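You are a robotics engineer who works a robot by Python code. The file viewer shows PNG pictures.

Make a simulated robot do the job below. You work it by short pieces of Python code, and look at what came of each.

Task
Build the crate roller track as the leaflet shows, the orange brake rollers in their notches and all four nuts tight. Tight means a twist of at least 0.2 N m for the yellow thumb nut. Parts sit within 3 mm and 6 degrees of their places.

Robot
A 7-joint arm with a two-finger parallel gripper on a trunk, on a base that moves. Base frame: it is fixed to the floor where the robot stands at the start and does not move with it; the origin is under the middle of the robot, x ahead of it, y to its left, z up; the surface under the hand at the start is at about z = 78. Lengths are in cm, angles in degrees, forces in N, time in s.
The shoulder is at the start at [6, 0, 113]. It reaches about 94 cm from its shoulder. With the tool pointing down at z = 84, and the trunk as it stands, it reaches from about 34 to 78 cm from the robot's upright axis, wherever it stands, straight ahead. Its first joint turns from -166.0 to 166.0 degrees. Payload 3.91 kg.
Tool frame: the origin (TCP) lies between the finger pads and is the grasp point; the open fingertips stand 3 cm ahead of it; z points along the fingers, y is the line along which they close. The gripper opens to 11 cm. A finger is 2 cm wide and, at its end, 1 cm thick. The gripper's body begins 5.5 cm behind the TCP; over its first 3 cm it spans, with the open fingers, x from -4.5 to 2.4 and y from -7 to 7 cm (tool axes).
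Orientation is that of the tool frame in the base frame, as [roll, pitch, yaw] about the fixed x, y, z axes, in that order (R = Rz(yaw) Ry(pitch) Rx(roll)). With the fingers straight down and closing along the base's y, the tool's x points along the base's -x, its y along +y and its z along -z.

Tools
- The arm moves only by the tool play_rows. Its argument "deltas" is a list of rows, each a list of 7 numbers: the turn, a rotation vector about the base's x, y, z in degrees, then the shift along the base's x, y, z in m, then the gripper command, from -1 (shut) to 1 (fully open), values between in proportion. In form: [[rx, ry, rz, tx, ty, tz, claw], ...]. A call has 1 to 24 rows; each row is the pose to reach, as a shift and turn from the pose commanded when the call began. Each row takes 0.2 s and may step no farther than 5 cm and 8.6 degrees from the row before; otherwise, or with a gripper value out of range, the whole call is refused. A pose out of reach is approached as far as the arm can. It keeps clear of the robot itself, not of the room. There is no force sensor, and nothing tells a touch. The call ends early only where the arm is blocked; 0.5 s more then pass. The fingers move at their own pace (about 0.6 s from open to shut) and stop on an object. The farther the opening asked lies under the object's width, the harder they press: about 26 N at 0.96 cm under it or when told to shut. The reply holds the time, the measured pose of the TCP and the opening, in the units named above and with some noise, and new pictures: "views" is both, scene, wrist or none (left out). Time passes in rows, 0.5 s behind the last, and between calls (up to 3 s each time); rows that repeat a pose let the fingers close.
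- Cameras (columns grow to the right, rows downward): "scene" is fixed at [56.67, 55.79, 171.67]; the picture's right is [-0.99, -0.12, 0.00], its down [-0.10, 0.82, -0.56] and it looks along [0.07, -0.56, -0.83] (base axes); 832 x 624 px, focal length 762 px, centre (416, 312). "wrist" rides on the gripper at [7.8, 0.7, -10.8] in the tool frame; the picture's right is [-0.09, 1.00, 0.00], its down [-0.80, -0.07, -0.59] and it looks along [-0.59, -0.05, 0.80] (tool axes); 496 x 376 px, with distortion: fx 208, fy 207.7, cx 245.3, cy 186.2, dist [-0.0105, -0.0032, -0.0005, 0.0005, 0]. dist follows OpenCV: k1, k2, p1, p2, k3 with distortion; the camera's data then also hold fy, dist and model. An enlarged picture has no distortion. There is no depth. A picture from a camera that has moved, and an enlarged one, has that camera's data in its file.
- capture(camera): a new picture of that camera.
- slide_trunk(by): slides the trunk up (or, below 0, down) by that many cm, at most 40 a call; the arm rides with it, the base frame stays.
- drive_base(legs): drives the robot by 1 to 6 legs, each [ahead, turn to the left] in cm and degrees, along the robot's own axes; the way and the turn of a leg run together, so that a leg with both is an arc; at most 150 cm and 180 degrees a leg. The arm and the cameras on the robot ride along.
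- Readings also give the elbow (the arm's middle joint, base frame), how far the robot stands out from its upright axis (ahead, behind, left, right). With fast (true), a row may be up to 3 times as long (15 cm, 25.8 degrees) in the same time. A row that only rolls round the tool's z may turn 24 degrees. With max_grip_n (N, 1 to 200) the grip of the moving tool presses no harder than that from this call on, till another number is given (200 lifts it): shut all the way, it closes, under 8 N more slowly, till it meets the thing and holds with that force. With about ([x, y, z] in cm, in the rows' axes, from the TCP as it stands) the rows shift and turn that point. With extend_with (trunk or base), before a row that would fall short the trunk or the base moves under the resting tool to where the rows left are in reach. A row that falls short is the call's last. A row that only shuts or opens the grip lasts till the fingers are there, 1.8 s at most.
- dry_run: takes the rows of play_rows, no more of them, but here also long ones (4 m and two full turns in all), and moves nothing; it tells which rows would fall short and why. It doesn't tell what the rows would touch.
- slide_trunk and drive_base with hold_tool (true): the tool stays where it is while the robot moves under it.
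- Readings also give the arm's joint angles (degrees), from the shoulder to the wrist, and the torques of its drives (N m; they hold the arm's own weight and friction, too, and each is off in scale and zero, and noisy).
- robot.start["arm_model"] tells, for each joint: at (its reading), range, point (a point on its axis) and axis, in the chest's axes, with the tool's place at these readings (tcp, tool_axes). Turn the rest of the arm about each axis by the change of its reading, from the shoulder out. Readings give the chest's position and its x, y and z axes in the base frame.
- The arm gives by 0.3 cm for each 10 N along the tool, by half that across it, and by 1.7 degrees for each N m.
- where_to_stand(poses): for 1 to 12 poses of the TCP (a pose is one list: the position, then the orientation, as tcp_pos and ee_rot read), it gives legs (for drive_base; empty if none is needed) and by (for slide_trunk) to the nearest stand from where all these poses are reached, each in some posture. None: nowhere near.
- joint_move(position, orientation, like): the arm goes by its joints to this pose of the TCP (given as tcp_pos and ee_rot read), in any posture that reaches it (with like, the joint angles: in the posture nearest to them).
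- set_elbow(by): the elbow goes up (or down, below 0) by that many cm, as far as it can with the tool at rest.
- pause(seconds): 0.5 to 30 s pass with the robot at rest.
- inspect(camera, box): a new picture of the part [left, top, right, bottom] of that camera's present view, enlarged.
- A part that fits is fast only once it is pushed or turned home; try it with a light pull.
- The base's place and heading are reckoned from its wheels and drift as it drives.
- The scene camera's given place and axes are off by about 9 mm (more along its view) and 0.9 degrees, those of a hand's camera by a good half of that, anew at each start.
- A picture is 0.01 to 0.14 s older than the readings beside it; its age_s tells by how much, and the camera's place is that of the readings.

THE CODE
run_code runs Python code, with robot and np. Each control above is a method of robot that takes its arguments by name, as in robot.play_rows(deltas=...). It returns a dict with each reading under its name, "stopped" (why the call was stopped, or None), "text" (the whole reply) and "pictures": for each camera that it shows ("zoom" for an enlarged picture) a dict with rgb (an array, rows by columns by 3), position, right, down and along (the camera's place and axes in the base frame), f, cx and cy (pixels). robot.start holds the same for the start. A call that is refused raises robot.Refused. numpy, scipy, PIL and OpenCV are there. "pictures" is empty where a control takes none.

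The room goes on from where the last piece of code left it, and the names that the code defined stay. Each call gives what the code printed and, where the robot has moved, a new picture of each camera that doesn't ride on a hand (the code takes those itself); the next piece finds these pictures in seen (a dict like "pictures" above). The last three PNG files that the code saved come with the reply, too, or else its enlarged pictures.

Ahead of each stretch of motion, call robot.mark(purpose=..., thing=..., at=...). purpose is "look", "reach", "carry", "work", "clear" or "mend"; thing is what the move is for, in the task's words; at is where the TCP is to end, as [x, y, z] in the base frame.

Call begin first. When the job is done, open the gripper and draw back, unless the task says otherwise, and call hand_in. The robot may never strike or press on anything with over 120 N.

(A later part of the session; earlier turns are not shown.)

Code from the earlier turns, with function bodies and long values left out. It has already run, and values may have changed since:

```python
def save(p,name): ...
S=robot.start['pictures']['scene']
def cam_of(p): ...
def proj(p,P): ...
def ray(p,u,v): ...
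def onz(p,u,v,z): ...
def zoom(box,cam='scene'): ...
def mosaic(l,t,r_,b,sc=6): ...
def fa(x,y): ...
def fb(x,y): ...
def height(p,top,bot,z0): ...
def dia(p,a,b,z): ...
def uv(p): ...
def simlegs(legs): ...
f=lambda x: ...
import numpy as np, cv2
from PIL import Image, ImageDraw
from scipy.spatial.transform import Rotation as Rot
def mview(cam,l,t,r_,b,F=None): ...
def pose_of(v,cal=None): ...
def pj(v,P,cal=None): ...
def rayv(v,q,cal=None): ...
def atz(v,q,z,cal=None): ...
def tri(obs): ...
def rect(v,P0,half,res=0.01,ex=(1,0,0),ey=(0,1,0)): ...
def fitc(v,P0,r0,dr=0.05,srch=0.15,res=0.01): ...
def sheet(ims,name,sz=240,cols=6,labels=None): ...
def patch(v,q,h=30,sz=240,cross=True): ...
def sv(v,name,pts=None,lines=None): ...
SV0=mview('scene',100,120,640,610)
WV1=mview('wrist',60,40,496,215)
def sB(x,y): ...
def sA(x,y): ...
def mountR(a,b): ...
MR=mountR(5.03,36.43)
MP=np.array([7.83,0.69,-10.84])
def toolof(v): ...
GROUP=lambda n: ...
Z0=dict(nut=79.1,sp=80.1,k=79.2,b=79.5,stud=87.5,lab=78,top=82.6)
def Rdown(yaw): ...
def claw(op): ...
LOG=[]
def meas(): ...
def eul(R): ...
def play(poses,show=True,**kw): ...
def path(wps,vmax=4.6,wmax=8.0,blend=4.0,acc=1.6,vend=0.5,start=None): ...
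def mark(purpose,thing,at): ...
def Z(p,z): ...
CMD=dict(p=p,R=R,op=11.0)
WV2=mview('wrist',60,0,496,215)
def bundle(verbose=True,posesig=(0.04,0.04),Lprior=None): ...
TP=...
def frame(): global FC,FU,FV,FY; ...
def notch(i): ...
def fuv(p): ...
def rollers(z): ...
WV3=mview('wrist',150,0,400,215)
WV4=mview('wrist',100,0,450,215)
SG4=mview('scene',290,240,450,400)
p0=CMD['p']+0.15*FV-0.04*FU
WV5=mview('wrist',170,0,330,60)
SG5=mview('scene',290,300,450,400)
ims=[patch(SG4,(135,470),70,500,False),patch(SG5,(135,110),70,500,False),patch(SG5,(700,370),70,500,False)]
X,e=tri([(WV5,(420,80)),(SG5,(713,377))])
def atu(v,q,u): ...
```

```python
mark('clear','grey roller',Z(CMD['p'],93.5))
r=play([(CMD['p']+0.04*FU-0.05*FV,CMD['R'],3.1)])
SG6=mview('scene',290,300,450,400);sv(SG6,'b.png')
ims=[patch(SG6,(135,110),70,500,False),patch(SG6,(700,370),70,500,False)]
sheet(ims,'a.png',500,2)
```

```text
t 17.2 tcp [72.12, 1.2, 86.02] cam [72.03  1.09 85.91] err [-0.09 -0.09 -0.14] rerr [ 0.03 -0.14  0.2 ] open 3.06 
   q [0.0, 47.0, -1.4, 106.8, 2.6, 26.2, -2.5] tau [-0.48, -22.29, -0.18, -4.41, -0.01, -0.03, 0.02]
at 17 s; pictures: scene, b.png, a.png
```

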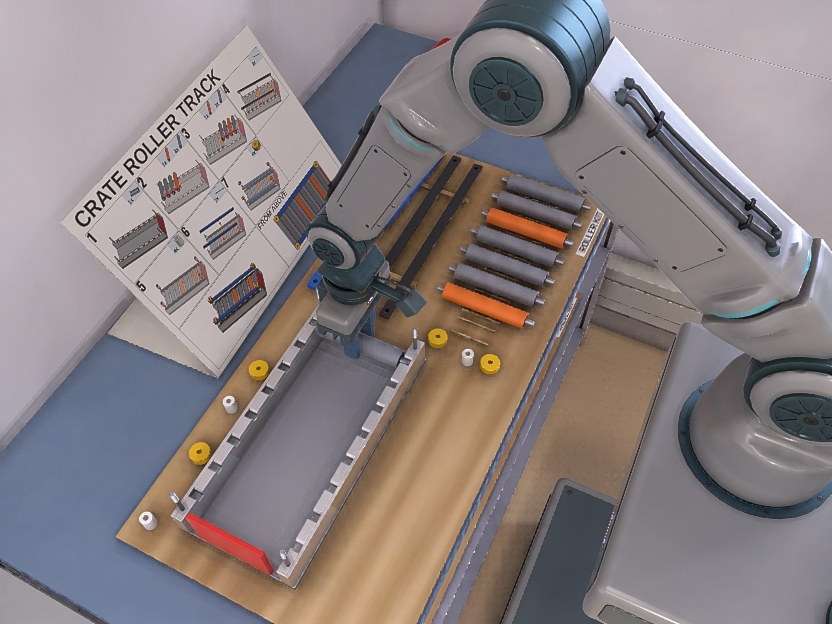

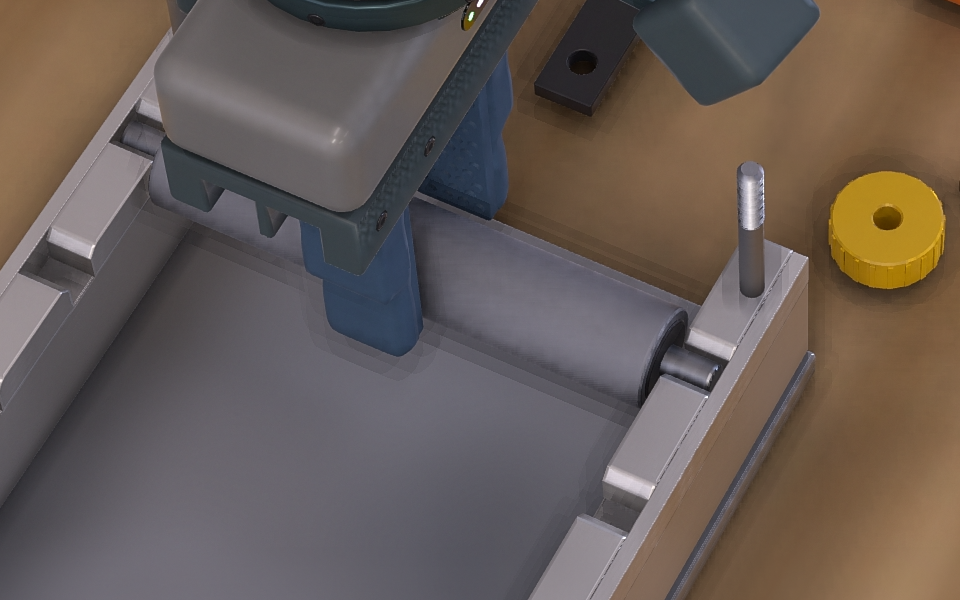

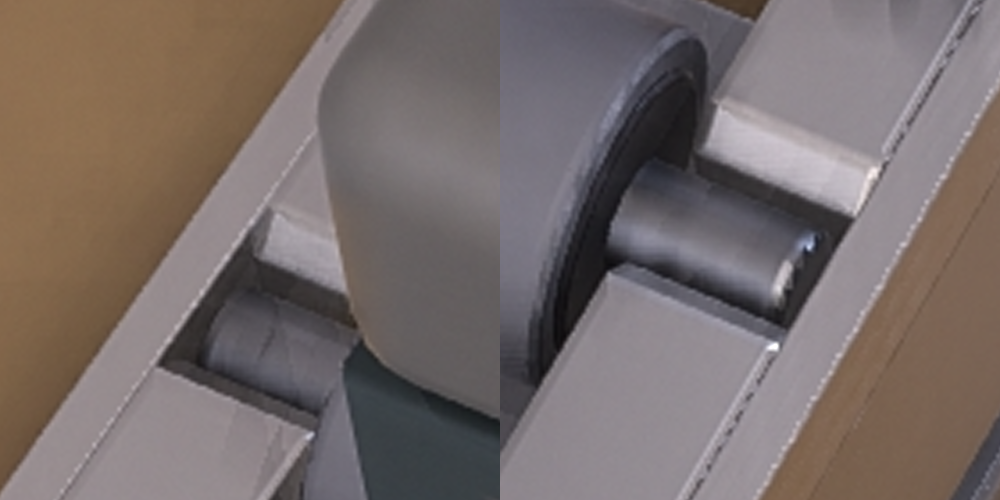

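```python
def avgpose(L):
    r=L['r'];p=(np.array(r['tcp_pos'])+L['p'])/2
    R=Rot.from_matrix([Rot.from_euler('xyz',r['ee_rot'],degrees=True).as_matrix(),L['R']]).mean().as_matrix();return p,R
def setpose(v,p,R): v['pn']=p+R@MP;v['Rn']=R@MR
setpose(WV1,*avgpose(dict(r=dict(tcp_pos=[52.23,-6.37,111.35],ee_rot=[179.9,0.1,161.6]),p=toolof(WV1)[0],R=toolof(WV1)[1])))
for v,L in zip((WV2,WV3,WV4,WV5),LOG): setpose(v,*avgpose(L))
def wview(l,t,r_,b):
    v=mview('wrist',l,t,r_,b);setpose(v,*avgpose(LOG[-1]));return v
PT=bundle(posesig=(0.055,0.07));LS=frame();print(FC,FY)
RO=rollers(Z0['lab']+1.22);ZR=Z0['lab']+1.22
def pick_roller(i,name,zt=94.0):
    c,ang=RO[i];Rg=Rdown(180-18.6);g=Z(c,ZR+2.4)
    mark('reach',name,g)
    pp=path([(Z(CMD['p'],zt),CMD['R'],CMD['op']),(Z(c,zt-1),Rg,3.3),(Z(c,ZR+5.5),Rg,3.3),(g,Rg,3.3)],blend=[3.5,4.5,0],vend=.3)
    return play(pp+[(g,Rg,3.3),(g,Rg,0)])
def hover_roller(k,name,du=0.05,dv=0.12,zt=94.0):
    n=notch(k)+du*FU+dv*FV;Rf=Rdown(180+FY)
    mark('carry',name,Z(n,86.2))
    return play(path([(Z(CMD['p'],zt),CMD['R'],0),(Z(n,zt),Rf,0),(Z(n,87.5),Rf,0)],blend=3.5,vend=.3))
r=pick_roller(5,'grey roller')
w=wview(170,0,330,215);sv(w,'a.png')
```

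```text
cost 12.717954332306153
s [-0.3918  0.8199 -0.0857  0.749  -0.4017 -0.0296] [0.2522 0.1505 0.2461 0.0781 0.1391 0.1319]
w [-0.2817  0.6278  0.8911  0.2371 -0.4761  0.2118] [0.0338 0.0488 0.1036 0.1208 0.112  0.1335]
finger [0.9737 2.9797 0.0667]
{'b': 80.32, 'k': 80.03, 'lab': 79.01, 'nut': 80.42, 'sp': 81.02, 'stud': 88.65, 'top': 83.82} [0.12 0.12 0.18 0.11 0.11 0.11 0.11]
E [[-0.065  0.011 -0.016 -0.017 -0.027 -0.005]
 [ 0.008 -0.021  0.01   0.02   0.053  0.008]
 [ 0.05  -0.01   0.016  0.002 -0.003 -0.006]
 [ 0.002  0.019 -0.009 -0.005 -0.012 -0.002]]
rms 0.34253307545084205 [('c3o', 'w', [0.1, 3.3])] []
L 32.511671101915525 14.736338632662886 {'t1': [0.31, 3.15, -10.48], 't2': [2.88, 1.25, -10.52], 't3': [2.28, 4.59, -6.38], 't4': [2.28, 2.5, -6.36], 't5': [2.26, -2.53, -6.39]}
[76.652  14.4318 88.6452] -19.42560760596722
t 20.4 tcp [53.98, -13.01, 82.51] cam [ 53.82 -13.21  82.49] err [-0.15  0.02 -0.14] rerr [-0.03  0.06 -0.08] open 2.36 
   q [28.8, 46.8, -0.1, 120.4, 0.1, 12.9, -28.7] tau [-0.49, -19.8, -0.24, -3.39, -0.03, 0.15, 0.03]
at 20 s; pictures: scene, a.png
```

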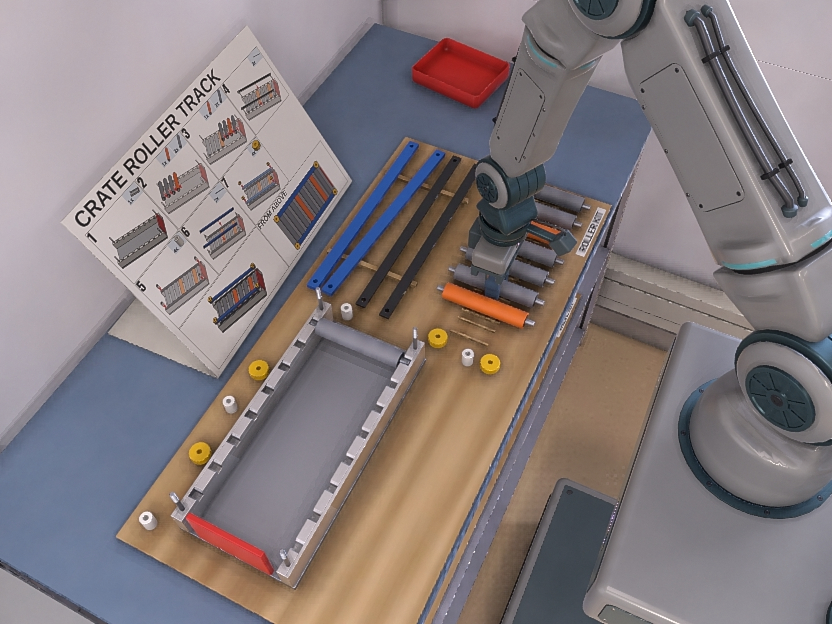

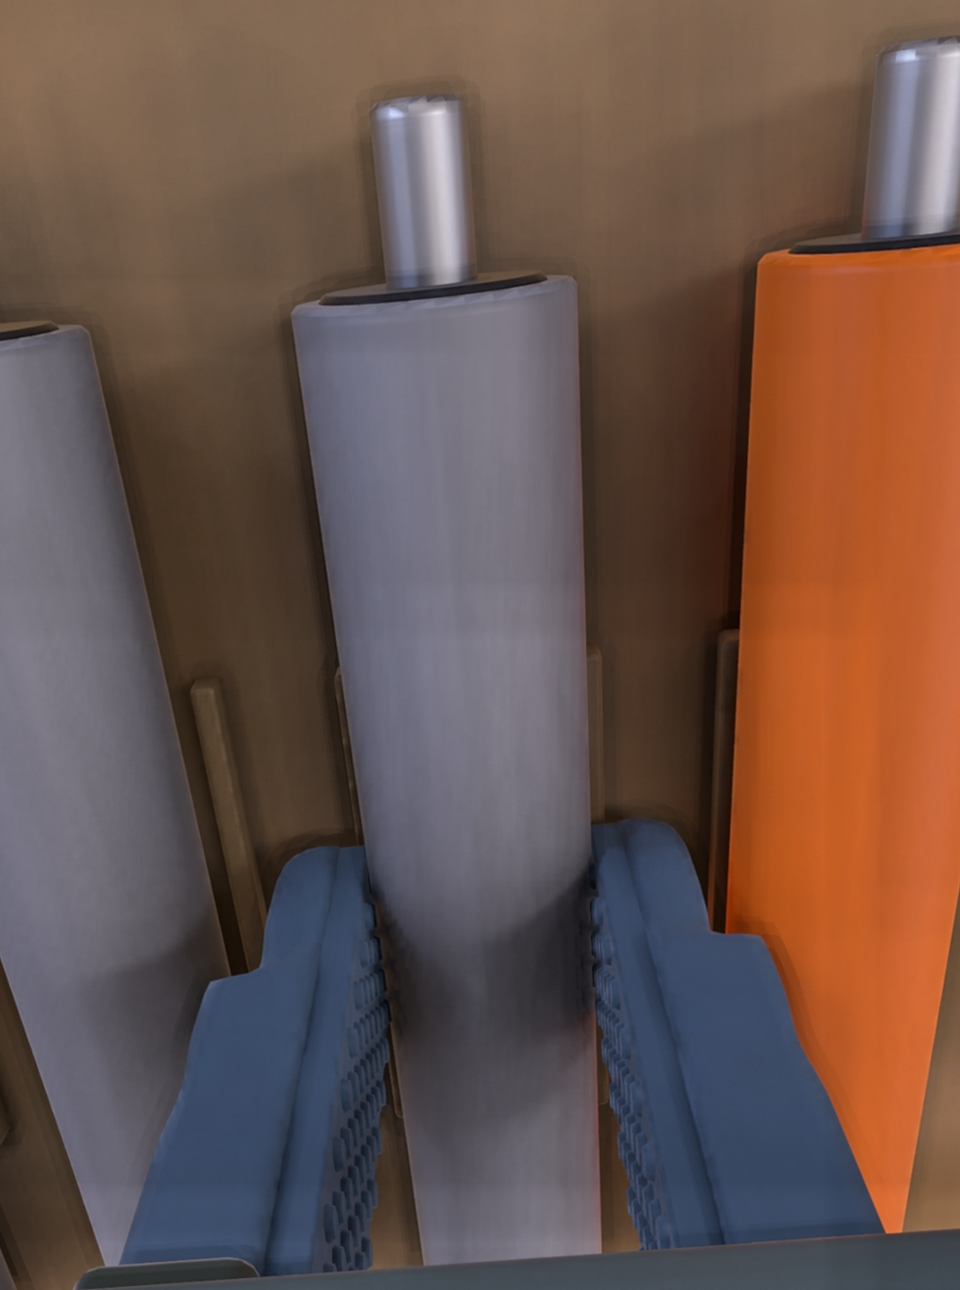

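```python
CMD['p']=CMD['p']+[-0.08,0.04,-0.1]
def hover_check(k,name='a.png'):
    w=wview(130,0,400,60);p,R=toolof(w);za=p[2]-2.4
    c=notch(k)-7.2*FV;out=[]
    for z,lu,lv in ((Z0['top'],[-4.7,-3.3,-.7,.7,3.3,4.7],-7.76),(za,[-.4,.4],-7.6)):
        im=rect(w,Z(c,z),(5,1.1),0.008,ex=FU,ey=-FV).copy()
        for u_ in lu:
            x=int(round((u_+5)/.008));cv2.line(im,(x,0),(x,40),(0,255,0),1);cv2.line(im,(x,130),(x,170),(0,255,0),1)
        y=int(round((lv+7.2+1.1)/.008))
        for x in range(0,1250,50): cv2.line(im,(x,y),(x+14,y),(255,0,0),1)
        out.append(im)
    Image.fromarray(np.vstack(out)).save(name);return w
r=hover_roller(1,'grey roller',du=0.04,dv=-0.1)
w=hover_check(1)
s=mview('scene',280,310,440,410);sv(s,'b.png')
```

```text
t 23.5 tcp [73.49, 5.17, 87.52] cam [73.48  5.02 87.57] err [ 0.23 -0.08  0.07] rerr [-0.05 -0.11  0.1 ] open 2.36 
   q [-4.8, 45.0, -1.2, 106.9, 1.7, 28.0, 3.4] tau [-0.36, -22.66, -0.24, -4.62, -0.05, 0.0, 0.0]
at 23 s; pictures: scene, a.png, b.png
```

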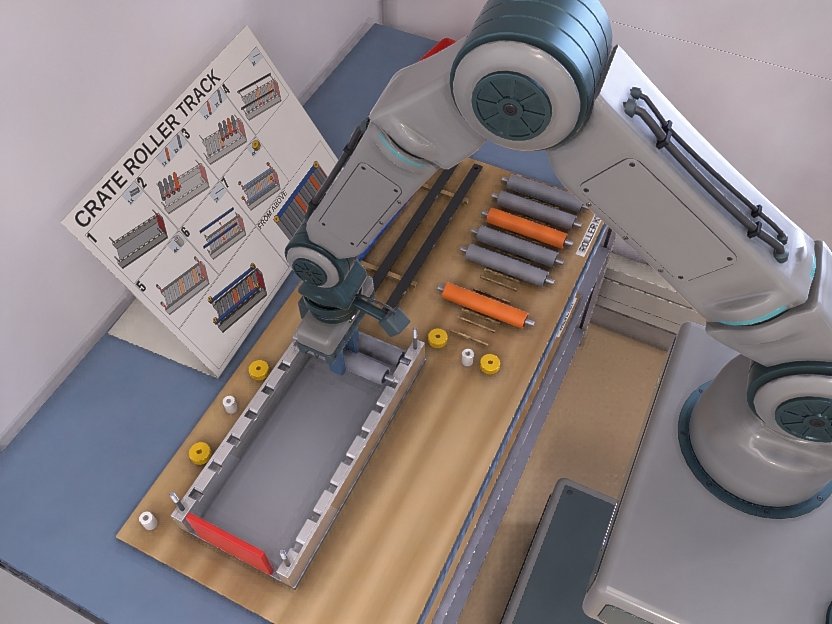

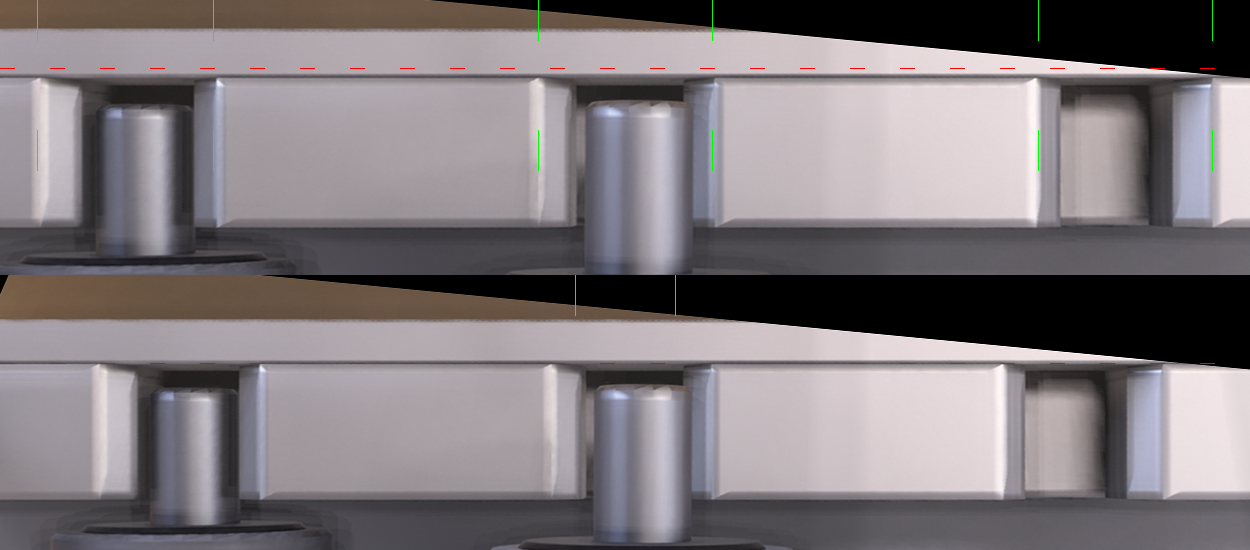

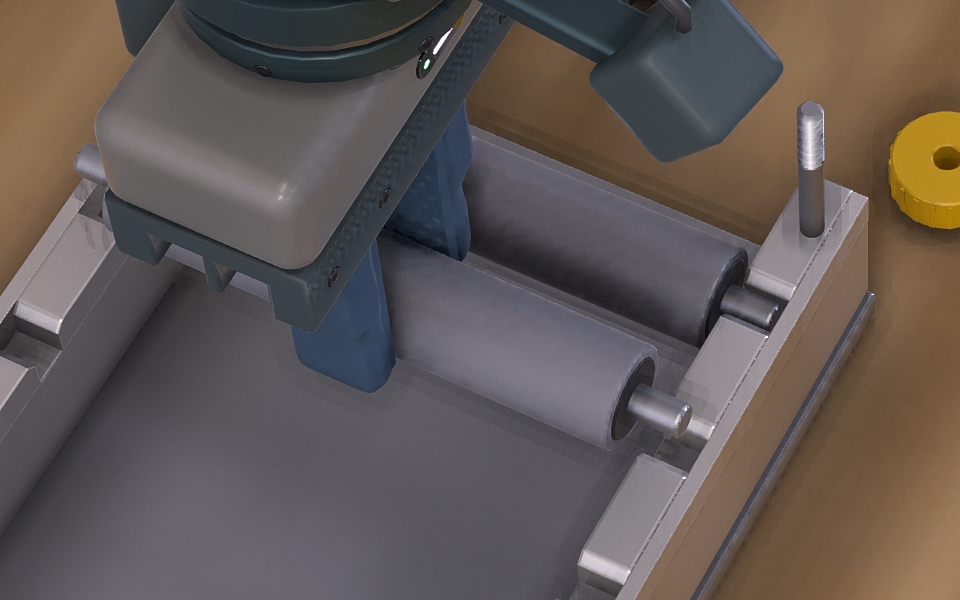

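```python
X=atu(s,(683,419),fuv(notch(1))[0]+0.1);print(fuv(X),fuv(notch(1)))
print(fuv(atz(s,(83,163),X[2])))
p,R=toolof(w);print(fuv(p),[(pj(s,p+R@TP[n])[0]-q).round(1) for n,q in zip(('t1','t3','t4'),[(263,70),(334,277),(384,197)])])
sheet([patch(s,(83,163),30,300),patch(s,(683,419),30,300)],'a.png',300,2)
```

```text
[-9.8729 -7.4476 85.175 ] [-9.9729  0.     83.8228]
[-9.7916  7.7197 85.175 ]
[-9.8591  0.1199 87.5436] [array([-5.6,  1.1]), array([-6. ,  0.1]), array([-4.3,  1.2])]
at 23 s; pictures: a.png
```

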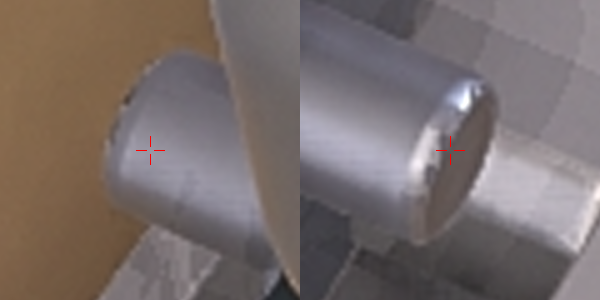

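```python
def ends_img(k,name='a.png'):
    ims=[]
    for sg in (1,-1):
        P=notch(k)+sg*7.0*FV;q=proj(S,P)[0];v=mview('scene',int(q[0])-22,int(q[1])-22,int(q[0])+22,int(q[1])+22)
        ims.append(patch(v,pj(v,P)[0],70,300,False))
    return ims
def place_roller(du,dv,name,dz=-1.6):
    p0=CMD['p']+du*FU+dv*FV;R=CMD['R']
    play([(p0+[0,0,f*dz],R,0) for f in (.15,.42,.75,1,1)],show=False)
    mark('clear',name,Z(CMD['p'],94))
    return play([(CMD['p'],R,3.1)])
r=place_roller(-0.1,-0.13,'grey roller')
sheet(ends_img(1),'a.png',300,2)
```

```text
t 25.4 tcp [73.26, 5.16, 85.92] cam [73.24  5.06 85.87] err [ 0.14  0.02 -0.03] rerr [-0.07 -0.03  0.02] open 3.08 
   q [-4.6, 47.0, -1.1, 106.8, 1.7, 26.2, 3.2] tau [-0.12, -22.32, -0.14, -4.33, -0.03, 0.03, -0.04]
at 25 s; pictures: scene, a.png
```

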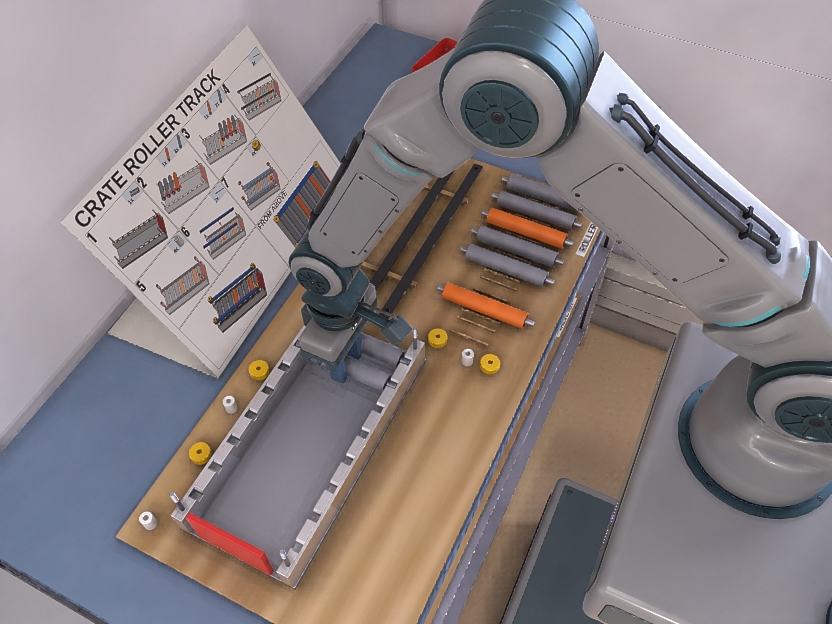

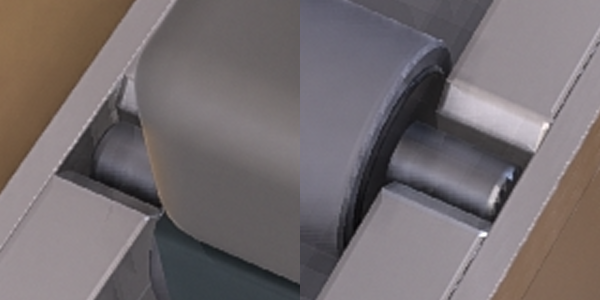

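```python
def inhand_row():
    w=mview('wrist',170,0,330,60);m=w['rgb'][:,400:440].astype(float).mean(1)
    return int(np.argmax((m[:,2]/m[:,0])>0.85))
def fetch(i,k,name,du=-0.04,dv0=-0.09):
    pick_roller(i,name);row=inhand_row();print('row',row)
    assert 40<row<140 and 2.2<LOG[-1]['r']['opening']<2.5
    hover_roller(k,name,du=du,dv=dv0-(row-80)*.007)
    return hover_check(k)
w=fetch(4,2,'grey roller')
```

```text
t 29.0 tcp [52.64, -17.18, 82.56] cam [ 52.68 -17.27  82.62] err [ 0.09 -0.06 -0.01] rerr [-0.12  0.1   0.12] open 2.4 
   q [33.9, 47.8, 0.2, 116.1, -1.3, 16.0, -32.5] tau [-0.23, -21.0, -0.05, -3.43, 0.01, 0.04, 0.04]
row 65
t 32.1 tcp [74.78, 8.87, 87.51] cam [74.78  8.84 87.6 ] err [0.12 0.09 0.1 ] rerr [-0.08 -0.13  0.07] open 2.4 
   q [-9.0, 45.5, -0.8, 105.8, 1.1, 28.7, 8.3] tau [0.57, -22.71, -0.09, -5.01, -0.09, 0.0, -0.07]
at 32 s; pictures: scene, a.png
```

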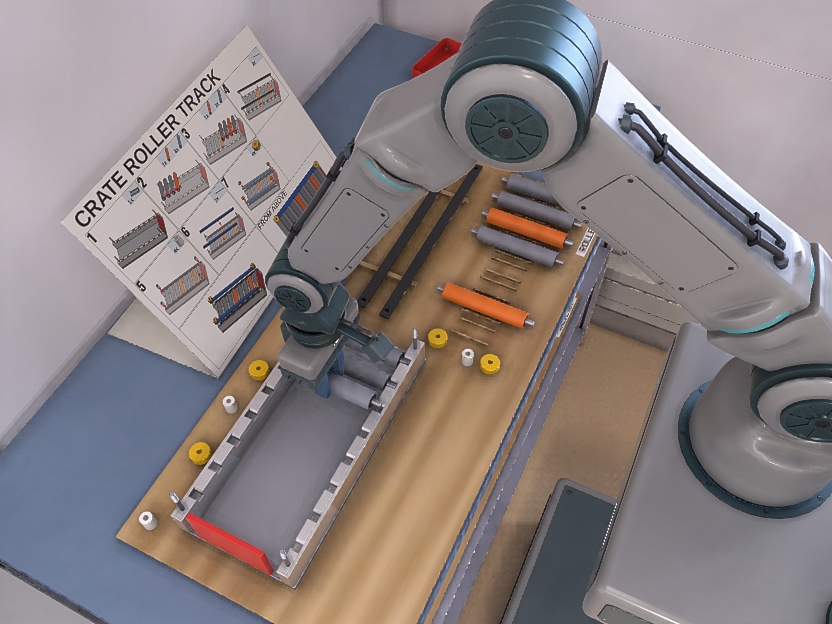

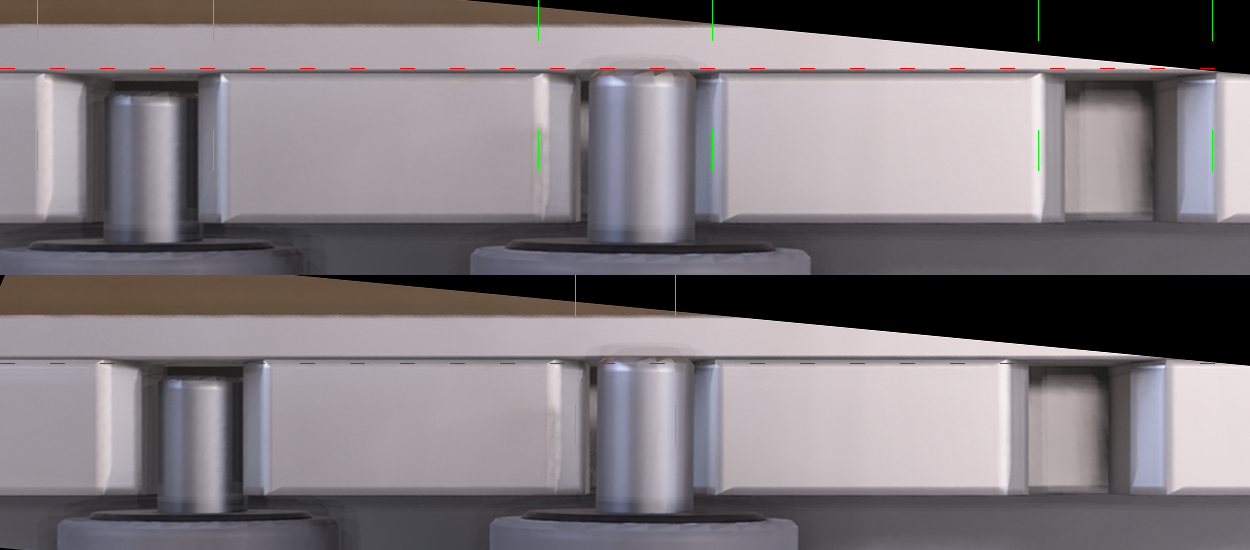

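```python
r=place_roller(-0.08,0.06,'grey roller')
sheet(ends_img(2),'b.png',300,2)
w=fetch(6,3,'orange brake roller',du=-0.1)
```

```text
t 34.3 tcp [74.81, 8.82, 85.93] cam [74.84  8.74 85.89] err [ 0.15  0.09 -0.01] rerr [-0.05 -0.01  0.22] open 3.08 
   q [-8.8, 47.6, -0.8, 105.3, 1.1, 27.1, 8.1] tau [-0.5, -22.29, -0.2, -4.65, -0.03, 0.05, 0.0]
t 38.0 tcp [55.45, -8.99, 82.59] cam [55.38 -9.35 82.54] err [ 0.04 -0.08 -0.09] rerr [-0.04 -0.06 -0.07] open 2.38 
   q [23.8, 45.7, 0.3, 123.7, -1.4, 10.6, -22.0] tau [0.01, -20.28, -0.08, -2.64, -0.04, 0.14, 0.0]
row 78
t 41.0 tcp [75.95, 12.67, 87.43] cam [75.99 12.48 87.6 ] err [0.11 0.   0.1 ] rerr [-0.2  -0.08  0.19] open 2.38 
   q [-13.3, 46.1, -0.7, 104.3, 0.8, 29.5, 13.0] tau [-0.19, -22.32, 0.1, -5.1, -0.01, -0.02, -0.02]
at 41 s; pictures: scene, b.png, a.png
```

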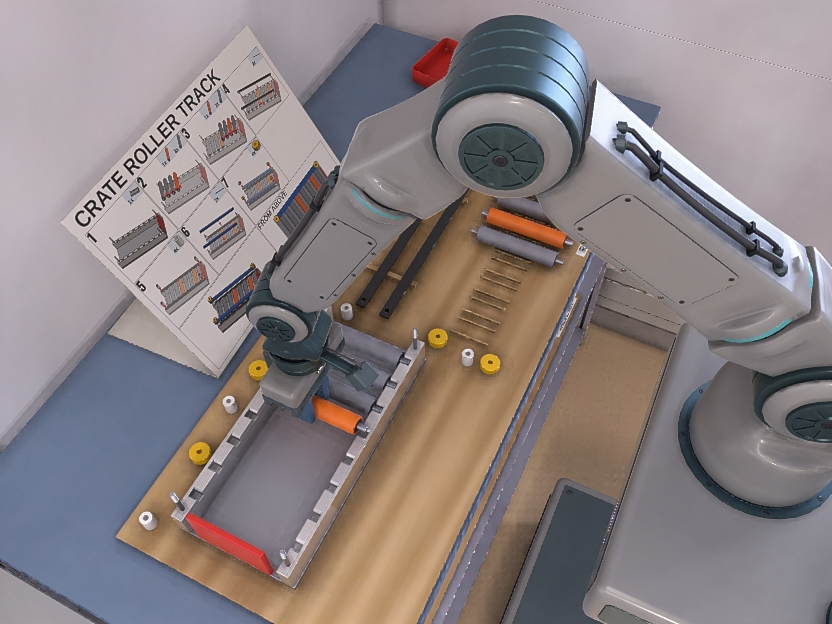

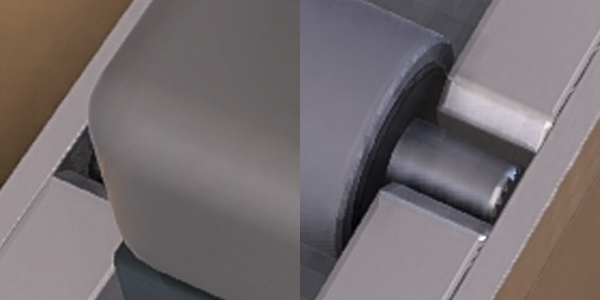

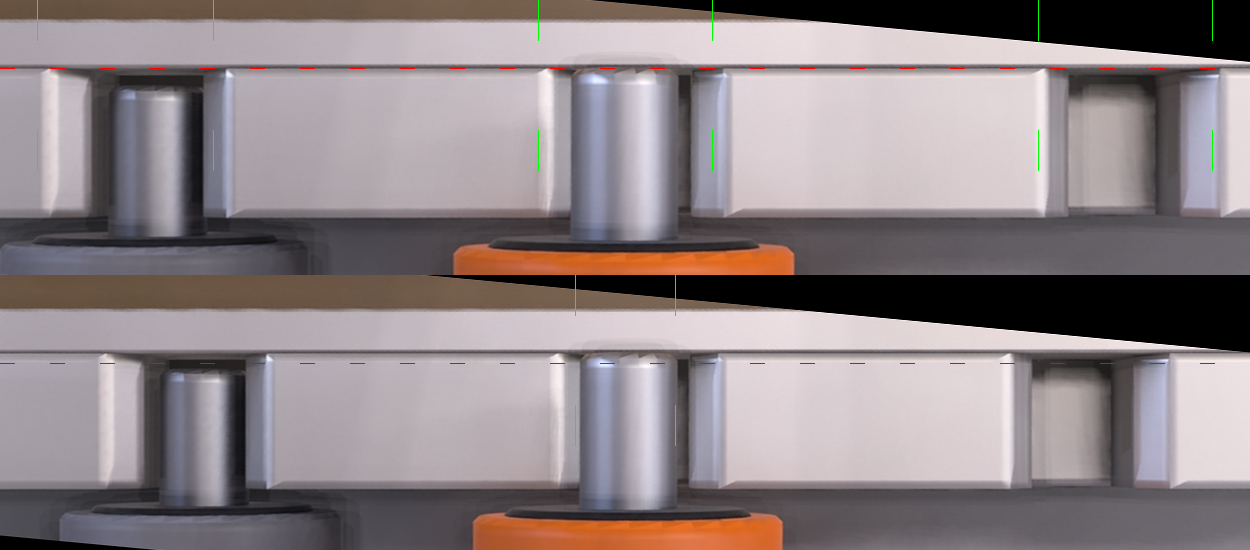

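```python
r=place_roller(0.05,0.06,'orange brake roller')
sheet(ends_img(3),'b.png',300,2)
w=fetch(3,4,'grey roller',du=-0.07,dv0=-0.05)
```

```text
t 42.9 tcp [76.21, 12.6, 85.82] cam [76.14 12.52 85.79] err [ 0.18  0.01 -0.11] rerr [-0.12 -0.11  0.05] open 3.07 
   q [-13.4, 48.2, -0.7, 103.8, 0.8, 27.9, 13.0] tau [-0.58, -22.21, -0.24, -4.62, -0.11, 0.07, 0.03]
t 47.0 tcp [51.28, -21.09, 82.52] cam [ 51.28 -21.39  82.74] err [ 0.09 -0.21  0.11] rerr [-0.08 -0.1  -0.09] open 2.37 
   q [38.9, 49.3, 1.0, 111.4, -2.4, 19.2, -35.7] tau [-0.12, -21.5, 0.26, -4.02, -0.03, 0.08, -0.04]
row 55
t 50.8 tcp [77.53, 16.27, 87.51] cam [77.56 16.05 87.42] err [ 0.15 -0.16 -0.08] rerr [ 0.15 -0.19  0.04] open 2.37 
   q [-17.6, 47.2, -1.0, 101.6, 1.9, 31.0, 16.1] tau [-0.44, -23.46, -0.05, -5.28, -0.03, -0.04, 0.04]
at 51 s; pictures: scene, b.png, a.png
```

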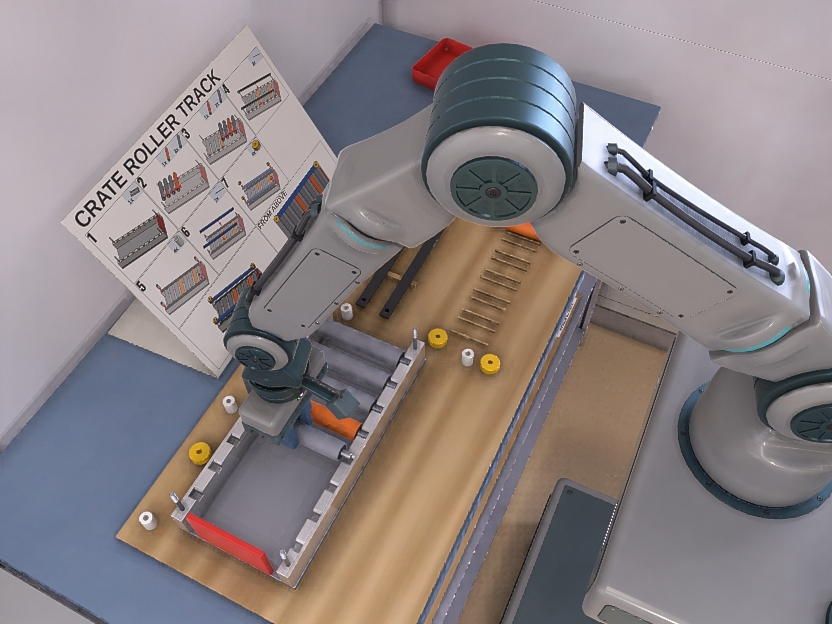

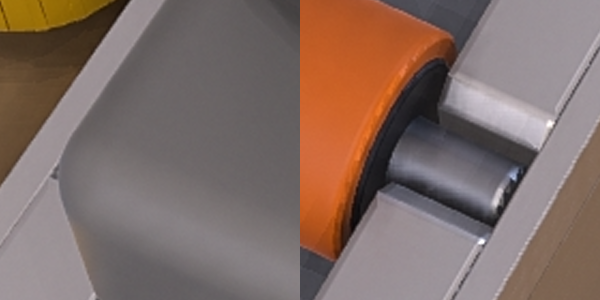

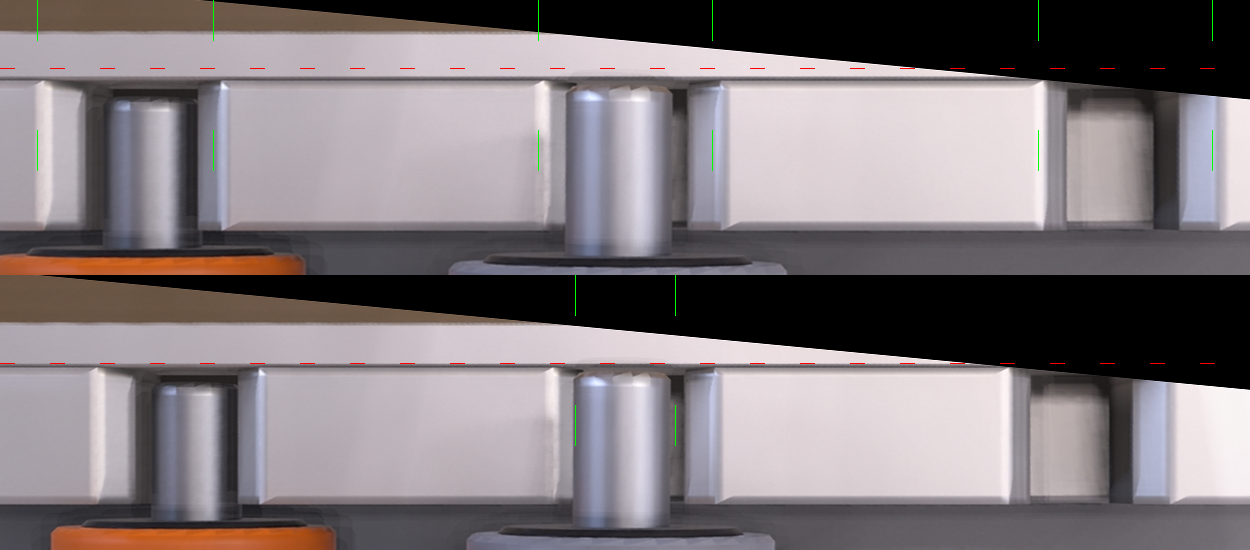

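```python
r=place_roller(0.08,0.0,'grey roller')
sheet(ends_img(4),'b.png',300,2)
w=fetch(1,5,'grey roller',du=-0.02,dv0=-0.05)
```

```text
t 53.0 tcp [77.55, 16.37, 85.95] cam [77.59 16.36 85.93] err [0.16 0.08 0.03] rerr [ 0.23 -0.18  0.06] open 3.08 
   q [-17.7, 49.1, -1.0, 101.1, 2.0, 29.6, 16.2] tau [-0.11, -22.74, -0.14, -4.99, -0.06, 0.08, 0.01]
t 57.7 tcp [48.45, -29.0, 82.6] cam [ 48.44 -29.23  82.71] err [ 0.   -0.2   0.08] rerr [-0.04  0.09  0.05] open 2.38 
   q [46.2, 53.3, 1.0, 99.8, -1.9, 26.9, -43.9] tau [-0.16, -22.88, 0.2, -4.59, 0.05, -0.01, -0.04]
row 74
t 61.9 tcp [78.6, 20.12, 87.5] cam [78.71 20.1  87.58] err [0.08 0.04 0.08] rerr [-0.18  0.15  0.24] open 2.38 
   q [-21.8, 48.3, -0.8, 98.8, 0.9, 33.1, 21.1] tau [-0.24, -23.47, -0.12, -5.59, -0.09, 0.1, -0.03]
at 62 s; pictures: scene, b.png, a.png
```

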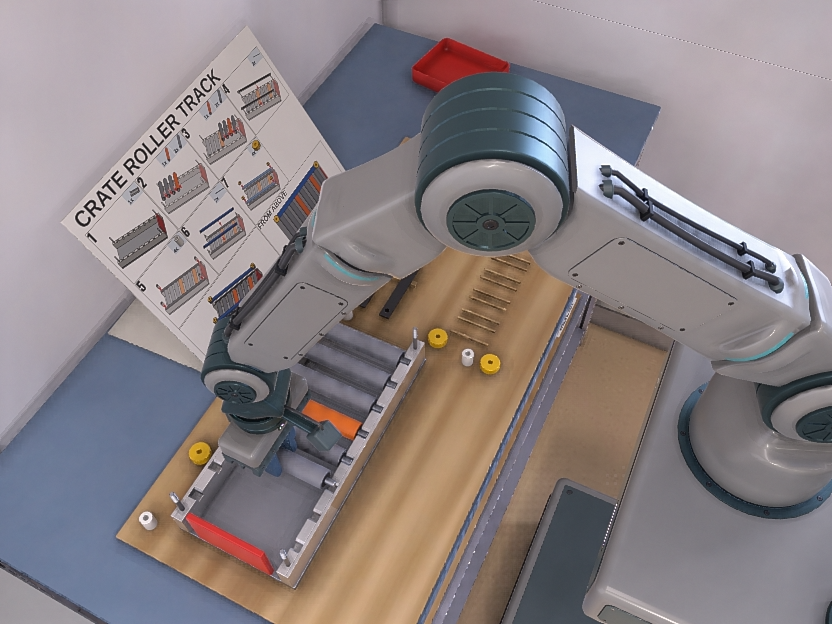

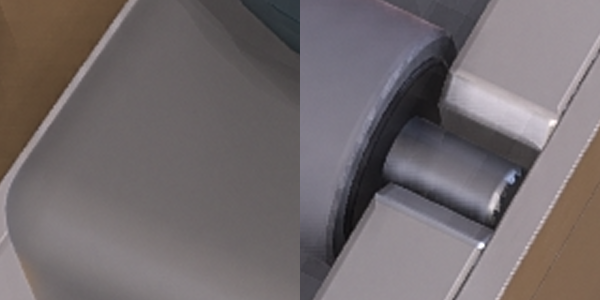

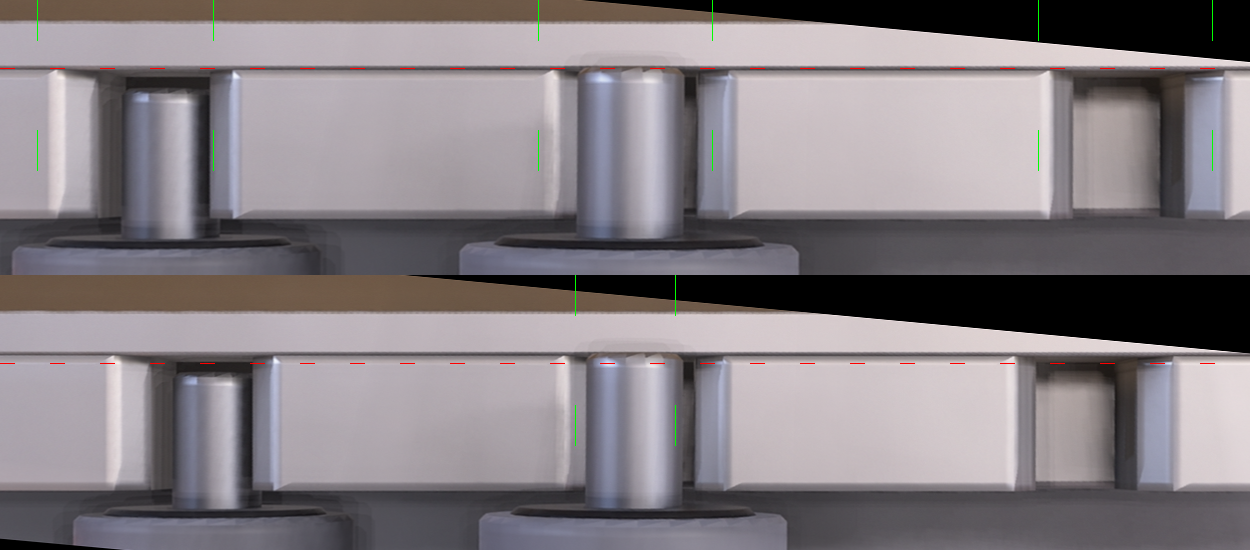

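```python
r=place_roller(0.06,0.07,'grey roller')
sheet(ends_img(5),'b.png',300,2)
w=fetch(2,6,'orange brake roller',du=0.04,dv0=-0.01)
```

```text
t 63.6 tcp [78.94, 20.09, 85.89] cam [78.86 20.06 85.96] err [ 0.15 -0.03  0.06] rerr [-0.09  0.11 -0.05] open 3.09 
   q [-21.9, 50.4, -0.9, 98.0, 1.1, 31.8, 21.4] tau [-0.38, -23.52, -0.19, -4.77, 0.0, 0.03, 0.04]
t 68.2 tcp [49.83, -25.07, 82.6] cam [ 49.9  -25.19  82.51] err [ 0.06 -0.05 -0.12] rerr [-0.08 -0.27  0.15] open 2.37 
   q [43.4, 51.1, 1.6, 106.0, -2.6, 22.8, -40.0] tau [-0.09, -22.71, 0.28, -4.37, -0.04, 0.05, 0.02]
row 61
t 72.5 tcp [80.24, 23.98, 87.54] cam [80.1  23.87 87.52] err [-0.    0.04  0.02] rerr [-0.11 -0.19 -0.07] open 2.37 
   q [-25.4, 49.9, -0.5, 95.0, 0.5, 34.9, 25.8] tau [-0.06, -24.44, -0.02, -5.44, -0.04, 0.05, -0.02]
at 72 s; pictures: scene, b.png, a.png
```

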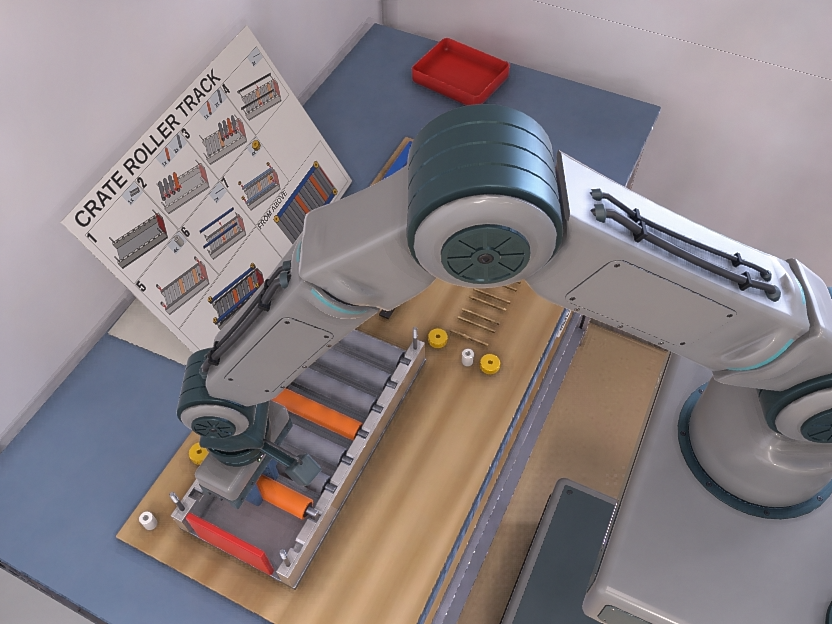

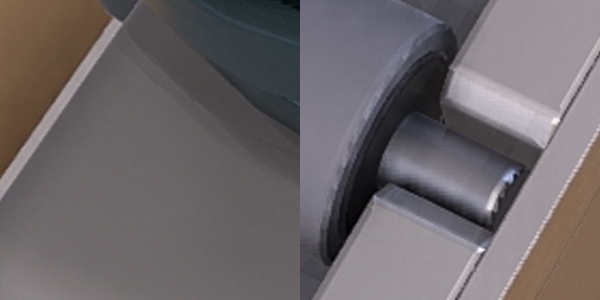

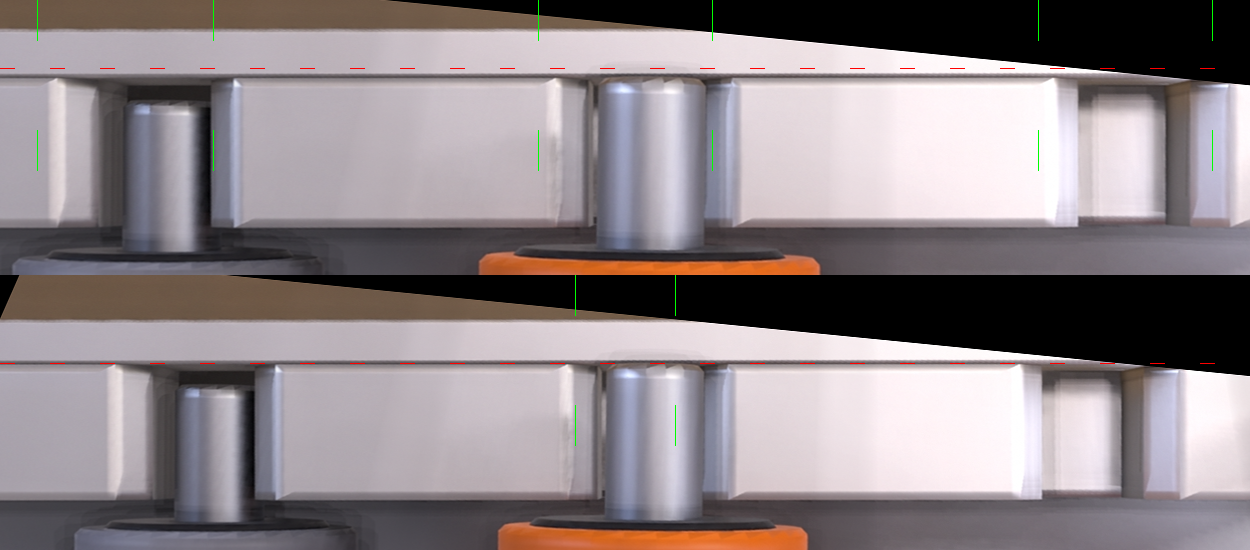

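```python
r=place_roller(-0.05,0.04,'orange brake roller')
sheet(ends_img(6),'b.png',300,2)
def intool(v,q,x):
    p,R=toolof(v);o,d=rayv(v,q);o=R.T@(o-p);d=R.T@d;return o+d*(x-o[0])/d[0]
for q in [(665,641),(630,641),(590,655),(560,690),(515,755),(480,770),(443,781),(370,880),(300,950),(220,1045)]: print(q,intool(WV1,q,1.0).round(2))
for q in [(914,826),(940,820),(985,825),(1015,870),(1028,930),(1083,936),(1105,1010),(1150,1110),(1205,1232)]: print(q,intool(WV4,(q[0]+100,q[1]),1.0).round(2))
# red stop: top corners and foot
print([fuv(tri([(SV0,sA(*a)),(WV1,b)])[0]).round(2) for a,b in (((408,1425),(2472,851)),)])
for zt in (86.3,86.8,87.3): print(zt,[fuv(atz(SV0,sA(*a),zt)).round(2) for a in ((408,1425),(848,1654),(390,1450),(828,1682))])
print([fuv(atz(SV0,sA(*a),Z0['lab']+.5)).round(2) for a in ((888,1788),(904,1765),(470,1568))])
```

```text
t 74.2 tcp [80.22, 23.74, 85.78] cam [80.16 23.65 85.78] err [ 0.04 -0.13 -0.12] rerr [-0.03 -0.27  0.06] open 3.09 
   q [-25.1, 51.9, -0.3, 94.4, 0.5, 33.4, 25.4] tau [-0.85, -23.63, -0.19, -5.49, -0.09, 0.11, 0.03]
(665, 641) [ 1.   -5.52  2.82]
(630, 641) [ 1.   -5.97  2.91]
(590, 655) [ 1.   -6.35  2.61]
(560, 690) [ 1.   -6.39  1.76]
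(515, 755) [ 1.   -6.33  0.35]
(480, 770) [ 1.   -6.59  0.1 ]
(443, 781) [ 1.   -6.9  -0.06]
(370, 880) [ 1.   -6.81 -1.71]
(300, 950) [ 1.   -6.93 -2.66]
(220, 1045) [ 1.   -6.94 -3.77]
(914, 826) [1.   1.32 2.91]
(940, 820) [1.   1.63 3.01]
(985, 825) [1.   2.1  2.76]
(1015, 870) [1.   2.26 1.56]
(1028, 930) [1.   2.18 0.24]
(1083, 936) [1.   2.66 0.03]
(1105, 1010) [ 1.    2.59 -1.3 ]
(1150, 1110) [ 1.    2.62 -2.77]
(1205, 1232) [ 1.    2.66 -4.17]
[array([16.85,  5.07, 86.73])]
86.3 [array([16.77,  5.25, 86.3 ]), array([16.74, -4.98, 86.3 ]), array([17.34,  5.27, 86.3 ]), array([17.35, -4.93, 86.3 ])]
86.8 [array([16.86,  5.03, 86.8 ]), array([16.83, -5.14, 86.8 ]), array([17.43,  5.04, 86.8 ]), array([17.45, -5.09, 86.8 ])]
87.3 [array([16.96,  4.81, 87.3 ]), array([16.93, -5.31, 87.3 ]), array([17.52,  4.82, 87.3 ]), array([17.54, -5.26, 87.3 ])]
[array([17.36, -4.99, 79.51]), array([16.82, -5.03, 79.51]), array([17.4 ,  5.28, 79.51])]
at 74 s; pictures: scene, b.png
```

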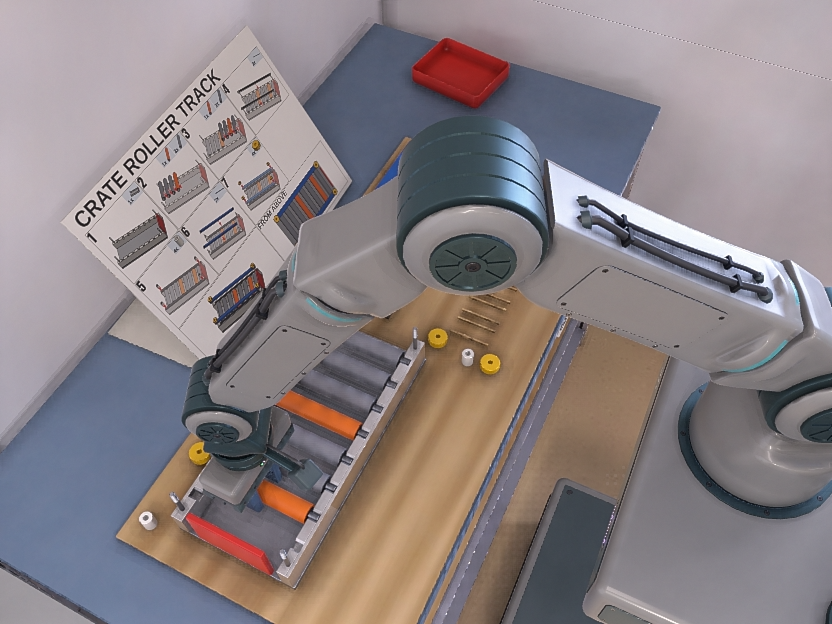

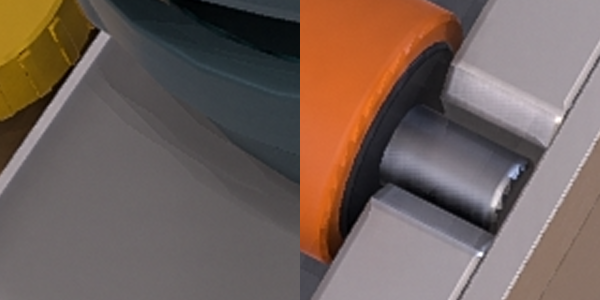

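```python
pick_roller(0,'grey roller');row=inhand_row();print('row',row)
assert 40<row<140 and 2.2<LOG[-1]['r']['opening']<2.5
Rt=Rot.from_rotvec(np.radians(10)*FV).as_matrix()@Rdown(180+FY)
if Rt[:,2]@FU<0: Rt=Rot.from_rotvec(np.radians(-10)*FV).as_matrix()@Rdown(180+FY)
print(Rt[:,2]@FU)
ax=Z(notch(7)+0.03*FU+(0.0-(row-80)*.007)*FV,85.1);tp=ax-2.4*Rt[:,2]
mark('carry','grey roller',tp-[0,0,1.6])
r=play(path([(Z(CMD['p'],94),CMD['R'],0),(Z(tp,94.5),Rt,0),(tp,Rt,0)],blend=3.5,vend=.3))
w=hover_check(7)
s=mview('scene',170,470,320,590);sv(s,'b.png')
```

```text
t 79.2 tcp [47.11, -32.95, 82.62] cam [ 47.1  -33.13  82.66] err [ 0.03 -0.09  0.03] rerr [ 0.08  0.23 -0.22] open 2.36 
   q [49.8, 56.0, 1.8, 92.5, -3.3, 31.7, -45.7] tau [0.12, -24.75, 0.26, -5.16, -0.01, -0.05, -0.05]
row 61
0.1736481776669304
t 84.0 tcp [81.57, 27.21, 87.31] cam [81.55 27.09 87.24] err [ 0.26 -0.1  -0.22] rerr [0.14 0.06 0.03] open 2.36 
   q [-19.7, 51.1, 7.3, 94.1, 6.8, 31.0, 19.2] tau [0.12, -24.45, 1.19, -5.73, 0.07, -0.04, -0.01]
at 84 s; pictures: scene, a.png, b.png
```

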